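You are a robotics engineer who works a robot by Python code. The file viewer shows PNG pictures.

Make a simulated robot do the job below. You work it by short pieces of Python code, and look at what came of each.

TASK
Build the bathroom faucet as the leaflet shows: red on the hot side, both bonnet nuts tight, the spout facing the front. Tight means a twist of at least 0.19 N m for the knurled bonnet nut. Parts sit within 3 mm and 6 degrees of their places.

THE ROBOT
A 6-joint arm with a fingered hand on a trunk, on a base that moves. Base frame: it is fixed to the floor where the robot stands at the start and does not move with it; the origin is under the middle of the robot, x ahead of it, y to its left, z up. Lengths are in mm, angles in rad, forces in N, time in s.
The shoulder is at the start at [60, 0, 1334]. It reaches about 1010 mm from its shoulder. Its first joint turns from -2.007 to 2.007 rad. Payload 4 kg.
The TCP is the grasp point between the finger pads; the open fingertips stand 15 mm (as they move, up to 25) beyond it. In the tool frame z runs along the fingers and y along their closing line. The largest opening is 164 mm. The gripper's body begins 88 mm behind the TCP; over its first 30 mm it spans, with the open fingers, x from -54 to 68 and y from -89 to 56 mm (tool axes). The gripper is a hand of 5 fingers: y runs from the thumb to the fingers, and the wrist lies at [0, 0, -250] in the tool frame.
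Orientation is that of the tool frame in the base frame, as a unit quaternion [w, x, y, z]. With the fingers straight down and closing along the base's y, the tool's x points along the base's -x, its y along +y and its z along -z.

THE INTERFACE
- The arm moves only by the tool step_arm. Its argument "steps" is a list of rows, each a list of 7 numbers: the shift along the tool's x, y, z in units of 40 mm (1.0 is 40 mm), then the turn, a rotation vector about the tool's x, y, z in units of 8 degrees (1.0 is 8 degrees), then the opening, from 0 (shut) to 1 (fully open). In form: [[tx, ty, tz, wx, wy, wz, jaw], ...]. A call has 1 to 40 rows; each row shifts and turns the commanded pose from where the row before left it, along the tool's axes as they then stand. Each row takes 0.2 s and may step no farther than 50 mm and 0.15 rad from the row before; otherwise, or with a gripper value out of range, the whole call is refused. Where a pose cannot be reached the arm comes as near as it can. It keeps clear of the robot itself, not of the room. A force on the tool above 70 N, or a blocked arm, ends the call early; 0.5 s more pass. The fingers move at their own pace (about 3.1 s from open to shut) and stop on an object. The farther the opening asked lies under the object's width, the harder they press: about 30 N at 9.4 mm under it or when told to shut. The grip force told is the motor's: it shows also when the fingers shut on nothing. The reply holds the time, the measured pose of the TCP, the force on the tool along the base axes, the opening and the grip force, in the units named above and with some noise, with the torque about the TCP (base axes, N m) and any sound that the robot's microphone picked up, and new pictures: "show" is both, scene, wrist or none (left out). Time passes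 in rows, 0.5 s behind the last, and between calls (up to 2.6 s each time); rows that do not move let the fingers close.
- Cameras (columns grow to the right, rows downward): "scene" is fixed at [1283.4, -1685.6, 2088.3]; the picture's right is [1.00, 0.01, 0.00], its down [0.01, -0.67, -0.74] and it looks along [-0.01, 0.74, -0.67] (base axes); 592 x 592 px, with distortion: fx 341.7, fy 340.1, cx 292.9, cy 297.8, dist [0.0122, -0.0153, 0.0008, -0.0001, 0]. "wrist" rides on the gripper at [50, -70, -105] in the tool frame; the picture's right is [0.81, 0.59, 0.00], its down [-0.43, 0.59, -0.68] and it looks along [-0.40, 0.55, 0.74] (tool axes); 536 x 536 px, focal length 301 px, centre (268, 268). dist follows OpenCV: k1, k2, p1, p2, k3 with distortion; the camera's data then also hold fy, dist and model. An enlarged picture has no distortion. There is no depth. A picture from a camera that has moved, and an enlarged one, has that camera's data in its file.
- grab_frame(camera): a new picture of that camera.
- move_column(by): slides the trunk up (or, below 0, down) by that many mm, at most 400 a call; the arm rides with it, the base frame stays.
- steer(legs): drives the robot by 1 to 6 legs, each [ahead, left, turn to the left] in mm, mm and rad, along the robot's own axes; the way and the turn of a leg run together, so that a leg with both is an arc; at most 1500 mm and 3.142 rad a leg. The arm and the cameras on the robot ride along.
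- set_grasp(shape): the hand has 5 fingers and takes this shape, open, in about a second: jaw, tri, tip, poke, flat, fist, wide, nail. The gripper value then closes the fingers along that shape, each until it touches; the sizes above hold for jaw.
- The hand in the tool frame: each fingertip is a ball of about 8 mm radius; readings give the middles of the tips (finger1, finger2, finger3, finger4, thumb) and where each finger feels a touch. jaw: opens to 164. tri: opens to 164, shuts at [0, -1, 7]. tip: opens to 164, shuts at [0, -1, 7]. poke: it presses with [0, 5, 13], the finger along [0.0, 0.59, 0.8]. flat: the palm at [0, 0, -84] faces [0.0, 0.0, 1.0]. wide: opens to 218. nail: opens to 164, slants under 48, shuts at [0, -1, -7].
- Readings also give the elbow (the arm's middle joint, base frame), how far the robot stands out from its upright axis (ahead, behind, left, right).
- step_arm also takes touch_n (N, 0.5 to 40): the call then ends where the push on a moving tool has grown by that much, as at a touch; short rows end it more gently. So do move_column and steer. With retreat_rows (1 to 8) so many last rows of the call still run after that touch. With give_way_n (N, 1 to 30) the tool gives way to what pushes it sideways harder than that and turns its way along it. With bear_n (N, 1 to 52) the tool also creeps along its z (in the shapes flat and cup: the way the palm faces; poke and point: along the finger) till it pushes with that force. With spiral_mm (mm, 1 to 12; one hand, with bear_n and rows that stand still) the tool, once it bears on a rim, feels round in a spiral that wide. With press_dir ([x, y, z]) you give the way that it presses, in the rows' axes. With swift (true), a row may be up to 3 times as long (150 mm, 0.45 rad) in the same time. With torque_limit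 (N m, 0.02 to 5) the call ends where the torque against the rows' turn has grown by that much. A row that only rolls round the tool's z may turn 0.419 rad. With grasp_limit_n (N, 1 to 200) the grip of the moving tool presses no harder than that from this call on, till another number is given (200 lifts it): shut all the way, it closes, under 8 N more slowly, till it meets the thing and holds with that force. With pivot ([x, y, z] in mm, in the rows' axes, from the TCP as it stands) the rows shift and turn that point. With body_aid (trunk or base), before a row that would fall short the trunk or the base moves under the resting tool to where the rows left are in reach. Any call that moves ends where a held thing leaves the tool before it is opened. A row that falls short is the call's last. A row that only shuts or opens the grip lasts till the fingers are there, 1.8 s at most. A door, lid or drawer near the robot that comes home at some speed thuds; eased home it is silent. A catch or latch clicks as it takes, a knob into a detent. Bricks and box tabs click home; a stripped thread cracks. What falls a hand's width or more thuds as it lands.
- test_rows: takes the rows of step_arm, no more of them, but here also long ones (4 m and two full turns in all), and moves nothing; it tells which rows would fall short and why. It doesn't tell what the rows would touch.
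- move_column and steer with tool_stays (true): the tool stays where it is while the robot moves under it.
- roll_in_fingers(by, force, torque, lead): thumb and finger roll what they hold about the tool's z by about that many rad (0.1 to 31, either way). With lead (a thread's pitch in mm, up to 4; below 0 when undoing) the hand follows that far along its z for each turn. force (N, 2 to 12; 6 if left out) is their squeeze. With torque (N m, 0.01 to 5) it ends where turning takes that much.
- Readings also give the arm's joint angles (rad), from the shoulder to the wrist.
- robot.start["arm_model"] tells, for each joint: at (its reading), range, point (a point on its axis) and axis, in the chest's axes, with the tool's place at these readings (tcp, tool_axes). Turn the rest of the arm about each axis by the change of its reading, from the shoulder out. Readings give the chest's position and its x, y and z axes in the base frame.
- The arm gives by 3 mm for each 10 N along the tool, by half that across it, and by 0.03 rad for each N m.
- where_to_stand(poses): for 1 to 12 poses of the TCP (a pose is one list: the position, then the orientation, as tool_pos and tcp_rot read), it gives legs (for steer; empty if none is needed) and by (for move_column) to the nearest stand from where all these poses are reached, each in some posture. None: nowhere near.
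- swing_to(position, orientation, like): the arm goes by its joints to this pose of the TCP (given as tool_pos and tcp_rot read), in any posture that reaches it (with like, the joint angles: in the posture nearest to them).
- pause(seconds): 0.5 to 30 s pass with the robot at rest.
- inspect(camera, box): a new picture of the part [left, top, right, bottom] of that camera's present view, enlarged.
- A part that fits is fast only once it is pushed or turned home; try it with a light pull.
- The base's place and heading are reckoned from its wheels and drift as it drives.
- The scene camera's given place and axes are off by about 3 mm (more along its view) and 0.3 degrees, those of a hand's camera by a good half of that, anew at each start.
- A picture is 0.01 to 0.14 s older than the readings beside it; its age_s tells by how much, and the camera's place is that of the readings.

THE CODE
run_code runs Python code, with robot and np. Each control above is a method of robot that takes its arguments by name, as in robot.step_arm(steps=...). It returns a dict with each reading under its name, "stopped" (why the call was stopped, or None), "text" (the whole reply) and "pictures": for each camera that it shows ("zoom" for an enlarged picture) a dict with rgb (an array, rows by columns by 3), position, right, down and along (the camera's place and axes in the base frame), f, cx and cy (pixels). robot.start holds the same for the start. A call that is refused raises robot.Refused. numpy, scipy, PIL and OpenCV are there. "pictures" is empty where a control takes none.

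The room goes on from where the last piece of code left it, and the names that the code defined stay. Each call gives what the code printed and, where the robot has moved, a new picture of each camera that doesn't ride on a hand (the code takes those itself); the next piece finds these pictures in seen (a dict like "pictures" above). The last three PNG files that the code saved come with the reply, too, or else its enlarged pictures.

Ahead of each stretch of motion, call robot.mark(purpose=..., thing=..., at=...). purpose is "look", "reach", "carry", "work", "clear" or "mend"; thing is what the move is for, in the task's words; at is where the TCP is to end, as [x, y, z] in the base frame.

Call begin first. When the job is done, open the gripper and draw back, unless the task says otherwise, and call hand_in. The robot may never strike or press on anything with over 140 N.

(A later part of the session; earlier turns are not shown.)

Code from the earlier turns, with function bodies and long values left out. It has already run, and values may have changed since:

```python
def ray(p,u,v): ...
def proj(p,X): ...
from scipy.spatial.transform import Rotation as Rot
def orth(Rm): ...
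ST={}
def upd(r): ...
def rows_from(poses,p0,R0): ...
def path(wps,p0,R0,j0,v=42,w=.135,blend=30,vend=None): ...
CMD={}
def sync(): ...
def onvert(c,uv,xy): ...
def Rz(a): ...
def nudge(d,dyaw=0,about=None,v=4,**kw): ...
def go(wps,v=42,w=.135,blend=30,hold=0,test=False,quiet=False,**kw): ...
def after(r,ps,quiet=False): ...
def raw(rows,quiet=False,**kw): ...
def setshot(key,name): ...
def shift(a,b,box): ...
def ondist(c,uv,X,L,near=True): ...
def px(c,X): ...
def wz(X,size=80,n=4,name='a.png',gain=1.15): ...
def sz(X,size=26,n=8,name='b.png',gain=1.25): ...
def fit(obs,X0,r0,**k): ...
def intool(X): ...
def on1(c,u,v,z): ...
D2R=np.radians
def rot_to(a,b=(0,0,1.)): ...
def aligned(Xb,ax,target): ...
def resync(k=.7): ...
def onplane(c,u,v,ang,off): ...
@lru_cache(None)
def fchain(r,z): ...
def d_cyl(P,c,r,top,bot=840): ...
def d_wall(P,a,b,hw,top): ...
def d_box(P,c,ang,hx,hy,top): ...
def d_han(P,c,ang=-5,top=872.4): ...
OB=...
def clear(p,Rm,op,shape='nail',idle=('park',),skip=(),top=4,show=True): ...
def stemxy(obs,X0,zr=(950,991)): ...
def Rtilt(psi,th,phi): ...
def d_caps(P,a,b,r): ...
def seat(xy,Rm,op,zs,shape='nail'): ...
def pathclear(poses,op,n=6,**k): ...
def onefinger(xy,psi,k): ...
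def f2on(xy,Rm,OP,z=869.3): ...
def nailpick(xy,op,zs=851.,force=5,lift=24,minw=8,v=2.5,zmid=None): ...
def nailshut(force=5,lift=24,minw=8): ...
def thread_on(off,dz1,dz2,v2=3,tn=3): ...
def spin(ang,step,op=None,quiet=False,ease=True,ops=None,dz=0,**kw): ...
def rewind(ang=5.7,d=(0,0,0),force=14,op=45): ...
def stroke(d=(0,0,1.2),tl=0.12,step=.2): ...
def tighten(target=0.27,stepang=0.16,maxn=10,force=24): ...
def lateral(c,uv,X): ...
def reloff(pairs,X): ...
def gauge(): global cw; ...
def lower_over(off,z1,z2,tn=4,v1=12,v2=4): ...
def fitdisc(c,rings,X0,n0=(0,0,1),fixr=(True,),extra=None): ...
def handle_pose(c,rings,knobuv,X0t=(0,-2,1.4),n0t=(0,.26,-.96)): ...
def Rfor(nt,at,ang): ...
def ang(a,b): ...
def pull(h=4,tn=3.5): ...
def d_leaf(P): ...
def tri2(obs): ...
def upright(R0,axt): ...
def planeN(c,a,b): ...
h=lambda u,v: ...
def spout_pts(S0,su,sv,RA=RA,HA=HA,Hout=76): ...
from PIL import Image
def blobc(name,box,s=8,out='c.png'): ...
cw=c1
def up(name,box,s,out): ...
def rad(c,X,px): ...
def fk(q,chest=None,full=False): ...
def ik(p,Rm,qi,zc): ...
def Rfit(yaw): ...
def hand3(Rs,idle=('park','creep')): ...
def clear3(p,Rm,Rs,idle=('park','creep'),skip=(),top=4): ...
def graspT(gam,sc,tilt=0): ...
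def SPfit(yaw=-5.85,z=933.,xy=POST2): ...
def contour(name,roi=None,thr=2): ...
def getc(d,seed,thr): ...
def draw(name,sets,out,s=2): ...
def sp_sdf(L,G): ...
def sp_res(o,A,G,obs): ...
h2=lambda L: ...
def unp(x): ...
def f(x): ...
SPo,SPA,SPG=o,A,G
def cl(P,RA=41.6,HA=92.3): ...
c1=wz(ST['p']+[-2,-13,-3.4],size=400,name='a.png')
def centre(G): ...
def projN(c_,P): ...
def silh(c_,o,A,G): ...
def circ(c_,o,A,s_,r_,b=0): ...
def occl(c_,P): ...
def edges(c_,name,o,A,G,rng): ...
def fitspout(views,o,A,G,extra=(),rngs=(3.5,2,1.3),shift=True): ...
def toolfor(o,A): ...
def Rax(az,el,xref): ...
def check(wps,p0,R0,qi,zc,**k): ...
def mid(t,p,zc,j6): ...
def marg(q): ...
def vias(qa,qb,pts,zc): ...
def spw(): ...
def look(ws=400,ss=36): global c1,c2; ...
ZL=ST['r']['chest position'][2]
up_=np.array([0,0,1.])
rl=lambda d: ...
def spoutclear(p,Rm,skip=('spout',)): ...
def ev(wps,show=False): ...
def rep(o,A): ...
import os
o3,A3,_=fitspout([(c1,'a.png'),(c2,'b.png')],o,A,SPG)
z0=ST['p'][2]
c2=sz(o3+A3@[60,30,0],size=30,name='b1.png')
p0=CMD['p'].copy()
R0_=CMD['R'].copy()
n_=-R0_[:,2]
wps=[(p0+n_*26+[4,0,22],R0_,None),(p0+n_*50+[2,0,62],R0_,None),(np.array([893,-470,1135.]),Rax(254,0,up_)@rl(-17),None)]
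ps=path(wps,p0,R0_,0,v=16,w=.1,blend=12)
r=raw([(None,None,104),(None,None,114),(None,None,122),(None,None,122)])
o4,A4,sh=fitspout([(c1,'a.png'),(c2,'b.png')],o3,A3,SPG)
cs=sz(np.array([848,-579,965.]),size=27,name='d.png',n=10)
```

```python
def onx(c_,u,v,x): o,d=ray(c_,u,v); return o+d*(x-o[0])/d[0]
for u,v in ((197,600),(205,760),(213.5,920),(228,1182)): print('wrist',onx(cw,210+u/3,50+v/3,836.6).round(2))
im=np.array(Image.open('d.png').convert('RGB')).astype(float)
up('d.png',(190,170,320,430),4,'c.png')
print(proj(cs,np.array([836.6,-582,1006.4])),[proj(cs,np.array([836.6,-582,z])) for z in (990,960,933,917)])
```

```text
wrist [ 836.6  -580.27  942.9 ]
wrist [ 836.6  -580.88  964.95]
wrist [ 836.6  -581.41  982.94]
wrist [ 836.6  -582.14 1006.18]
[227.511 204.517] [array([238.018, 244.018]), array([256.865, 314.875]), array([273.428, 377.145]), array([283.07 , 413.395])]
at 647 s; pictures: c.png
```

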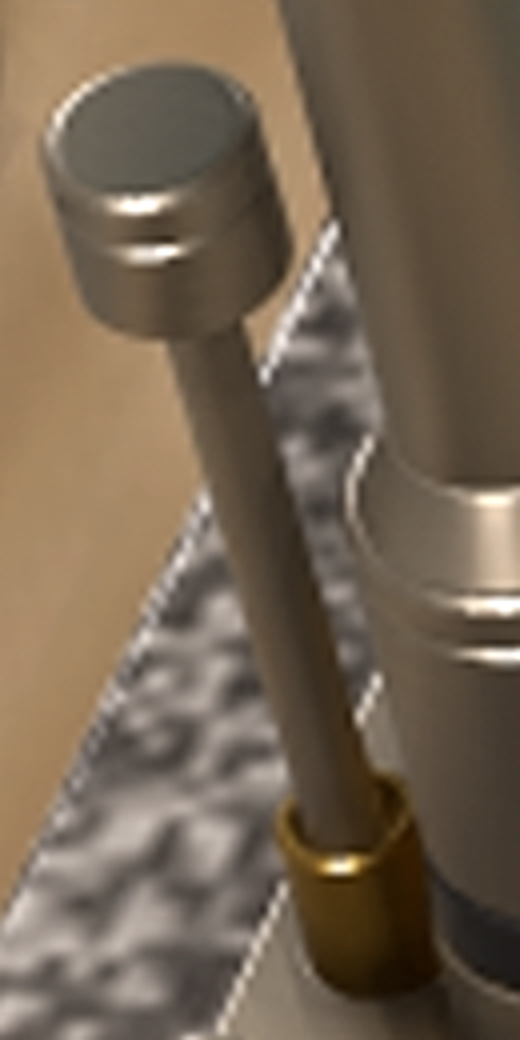

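```python
OB['spout']=lambda P:sp_sdf((P-o4)@A4,SPG)
p0=CMD['p'].copy(); R0_=CMD['R'].copy(); n_=-R0_[:,2]; Y=lambda d:Rot.from_rotvec([0,0,D2R(d)]).as_matrix()
wps=[(p0+n_*26+[5,0,22],Y(-2.5)@R0_,None),(p0+n_*50+[3,0,66],Y(-7)@R0_,None),(np.array([868,-455,1140.]),Rax(248,2,up_)@rl(-17),None),(np.array([830,-380,1130.]),Rax(241,8,up_)@rl(-16),None)]
ps=path(wps,p0,R0_,0,v=18,w=.1,blend=12); q=np.array(ST['r']['joint angles'])
for p,Rm,j in ps: q,_=ik(p,Rm,q,ZL); print(p.round(0),q[[1,5]].round(2),clear3(p,Rm,(69,69,69),top=2))
rows=rows_from(path(wps,p0,R0_,CMD['j'],v=18,w=.1,blend=12),p0,R0_); t_=robot.test_rows(steps=rows)['text']; print(t_)
mc=min(clear3(p,Rm,(69,69,69),top=1)[0][0] for p,Rm,j in ps)
if 'every row' in t_ and mc>6:
    robot.mark(purpose='clear',thing='spout',at=[830,-380,1130])
    r=go(wps,v=18,w=.1,blend=12)
    cs=sz(np.array([865,-579,975.]),size=50,name='d.png',n=10)
    cwf=wz(np.array([862,-579,985.]),size=260,name='k.png')
```

```text
[ 904. -570. 1057.] [-0.01  1.36] [(6.7, 'spout', 'f3-d'), (13.1, 'cold', 'f4-p')]
[ 908. -559. 1066.] [-0.05  1.36] [(13.6, 'spout', 'f3-d'), (15.1, 'cold', 'f4-p')]
[ 910. -547. 1079.] [-0.1   1.36] [(18.7, 'cold', 'f4-m'), (26.1, 'spout', 'f3-d')]
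[ 911. -539. 1095.] [-0.15  1.35] [(21.9, 'cold', 'f4-m'), (37.9, 'spout', 'th-d')]
[ 911. -530. 1110.] [-0.19  1.34] [(26.2, 'cold', 'f4-d'), (44.3, 'spout', 'f4c-d')]
[ 906. -518. 1121.] [-0.21  1.33] [(23.0, 'cold', 'f4-d'), (57.7, 'spout', 'th-d')]
[ 897. -503. 1125.] [-0.22  1.33] [(19.6, 'cold', 'f4-d'), (64.1, 'spout', 'th-d')]
[ 888. -488. 1130.] [-0.22  1.33] [(17.8, 'cold', 'f4-d'), (72.5, 'spout', 'th-d')]
[ 879. -474. 1134.] [-0.22  1.33] [(22.8, 'cold', 'f4-d'), (82.4, 'spout', 'th-d')]
[ 870. -459. 1138.] [-0.22  1.33] [(33.2, 'cold', 'f4-d'), (93.3, 'spout', 'th-d')]
[ 862. -443. 1138.] [-0.21  1.33] [(42.1, 'cold', 'f4-d'), (101.3, 'plate', 'f4-d')]
[ 854. -428. 1136.] [-0.2   1.33] [(52.9, 'cold', 'f4-d'), (105.1, 'plate', 'f4-d')]
[ 846. -412. 1134.] [-0.19  1.33] [(66.1, 'cold', 'f4-d'), (111.2, 'plate', 'f4-d')]
[ 838. -396. 1132.] [-0.18  1.32] [(80.3, 'cold', 'f4c-d'), (115.8, 'deck', 'f4-d')]
[ 832. -385. 1131.] [-0.17  1.32] [(91.4, 'cold', 'f4c-d'), (120.3, 'deck', 'f4-d')]
[ 830. -380. 1130.] [-0.16  1.32] [(96.0, 'cold', 'f4c-d'), (122.4, 'deck', 'f4-d')]
every row is in reach
fingertips at the last pose, as now bent (base frame): [[887.0, -415.0, 1230.0], [786.0, -374.0, 1184.0], [771.0, -353.0, 1106.0], [846.0, -361.0, 1017.0], [886.0, -417.0, 1111.0]]
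t 651.2 pos [831.0, -380.2, 1132.6] psi 2.6737 z [-0.481 -0.866 -0.137] F [0.4, -0.3, -0.8] T [0.04, 0.01, 0.0] w 122.2 gf 0.0 stopped None
    fingertips: [[112.9, -35.4, -11.5], [40.6, 56.0, 6.5], [-41.2, 56.3, 7.2], [-111.2, -35.6, -8.7], [-0.9, -68.8, 7.7]]
    err [ 1.  -0.2  2.6] rot deg [-0.12  0.08 -0.05]
at 651 s; pictures: scene, d.png, k.png
```

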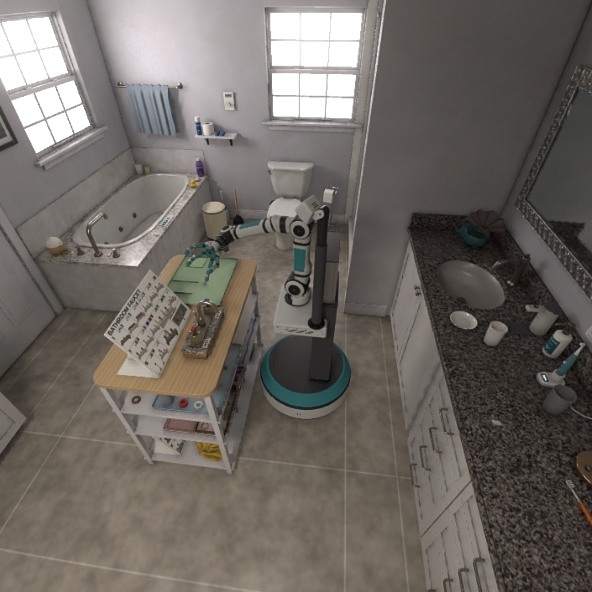

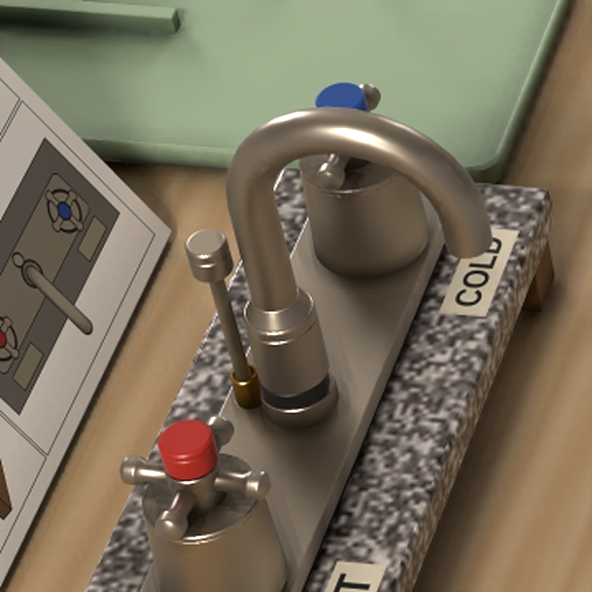

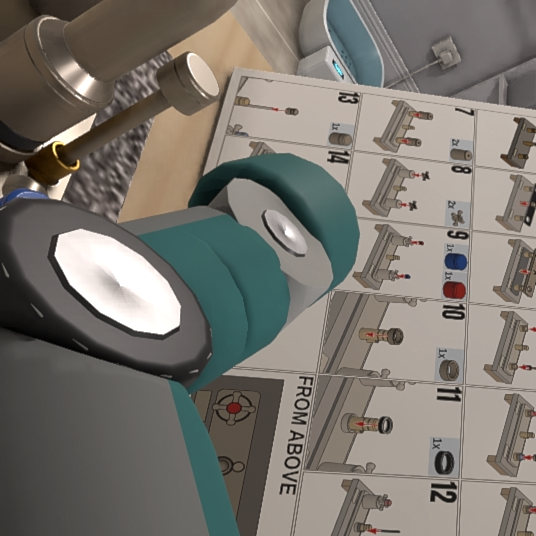

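```python
cs2=sz(np.array([865,-579,985.]),size=34,name='b.png',n=8)
o5,A5,_=fitspout([(cs2,'b.png')],o4+[-1.3,-.4,0],A4,SPG); rep(o5,A5); os.remove('fit0.png')
cA=sz(np.array([820,-580,950.]),size=84,name='d.png',n=6)
cB=sz(np.array([760,-200,870.]),size=110,name='e.png',n=4)
```

```text
n [110] med res 0.12 scene shift [0. 0. 0.]
socket [ 860.9 -589.6  942.8] lean x,y deg [0.1 0.2] yaw -5.7
at 651 s; pictures: b.png, d.png, e.png
```

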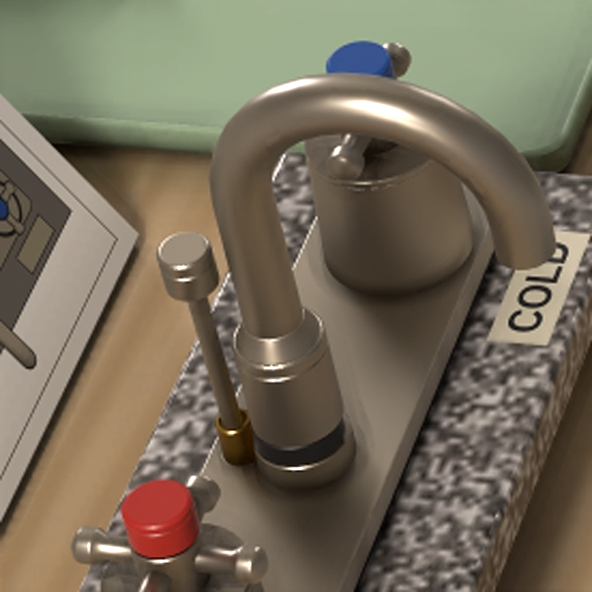

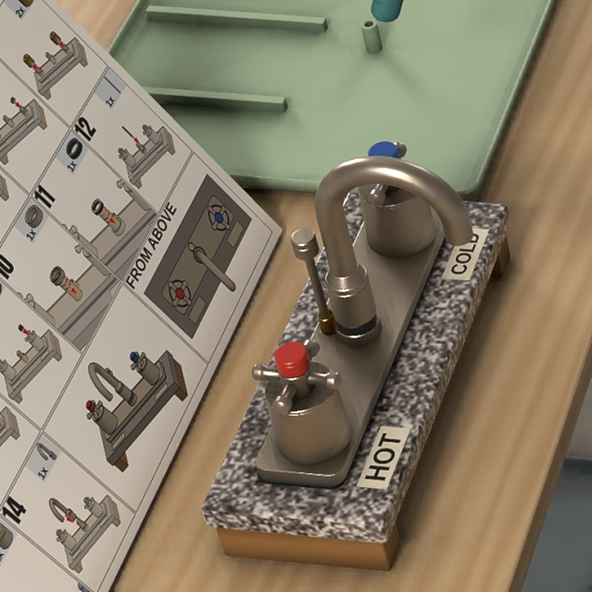

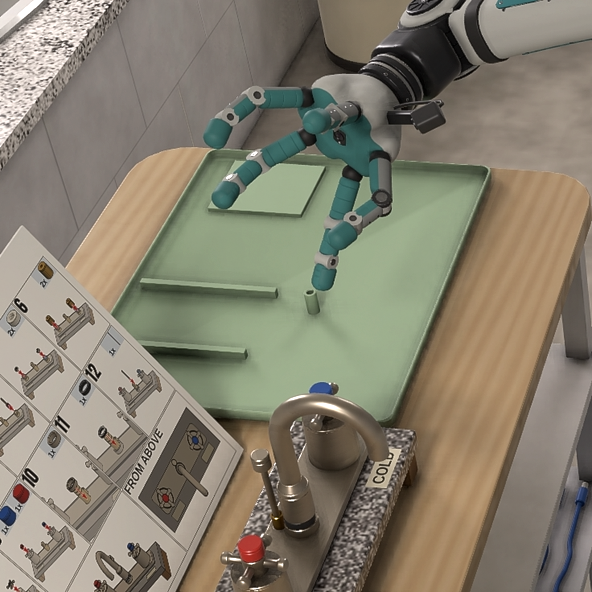

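Request:
hand_in()

```text
Handed in.
```

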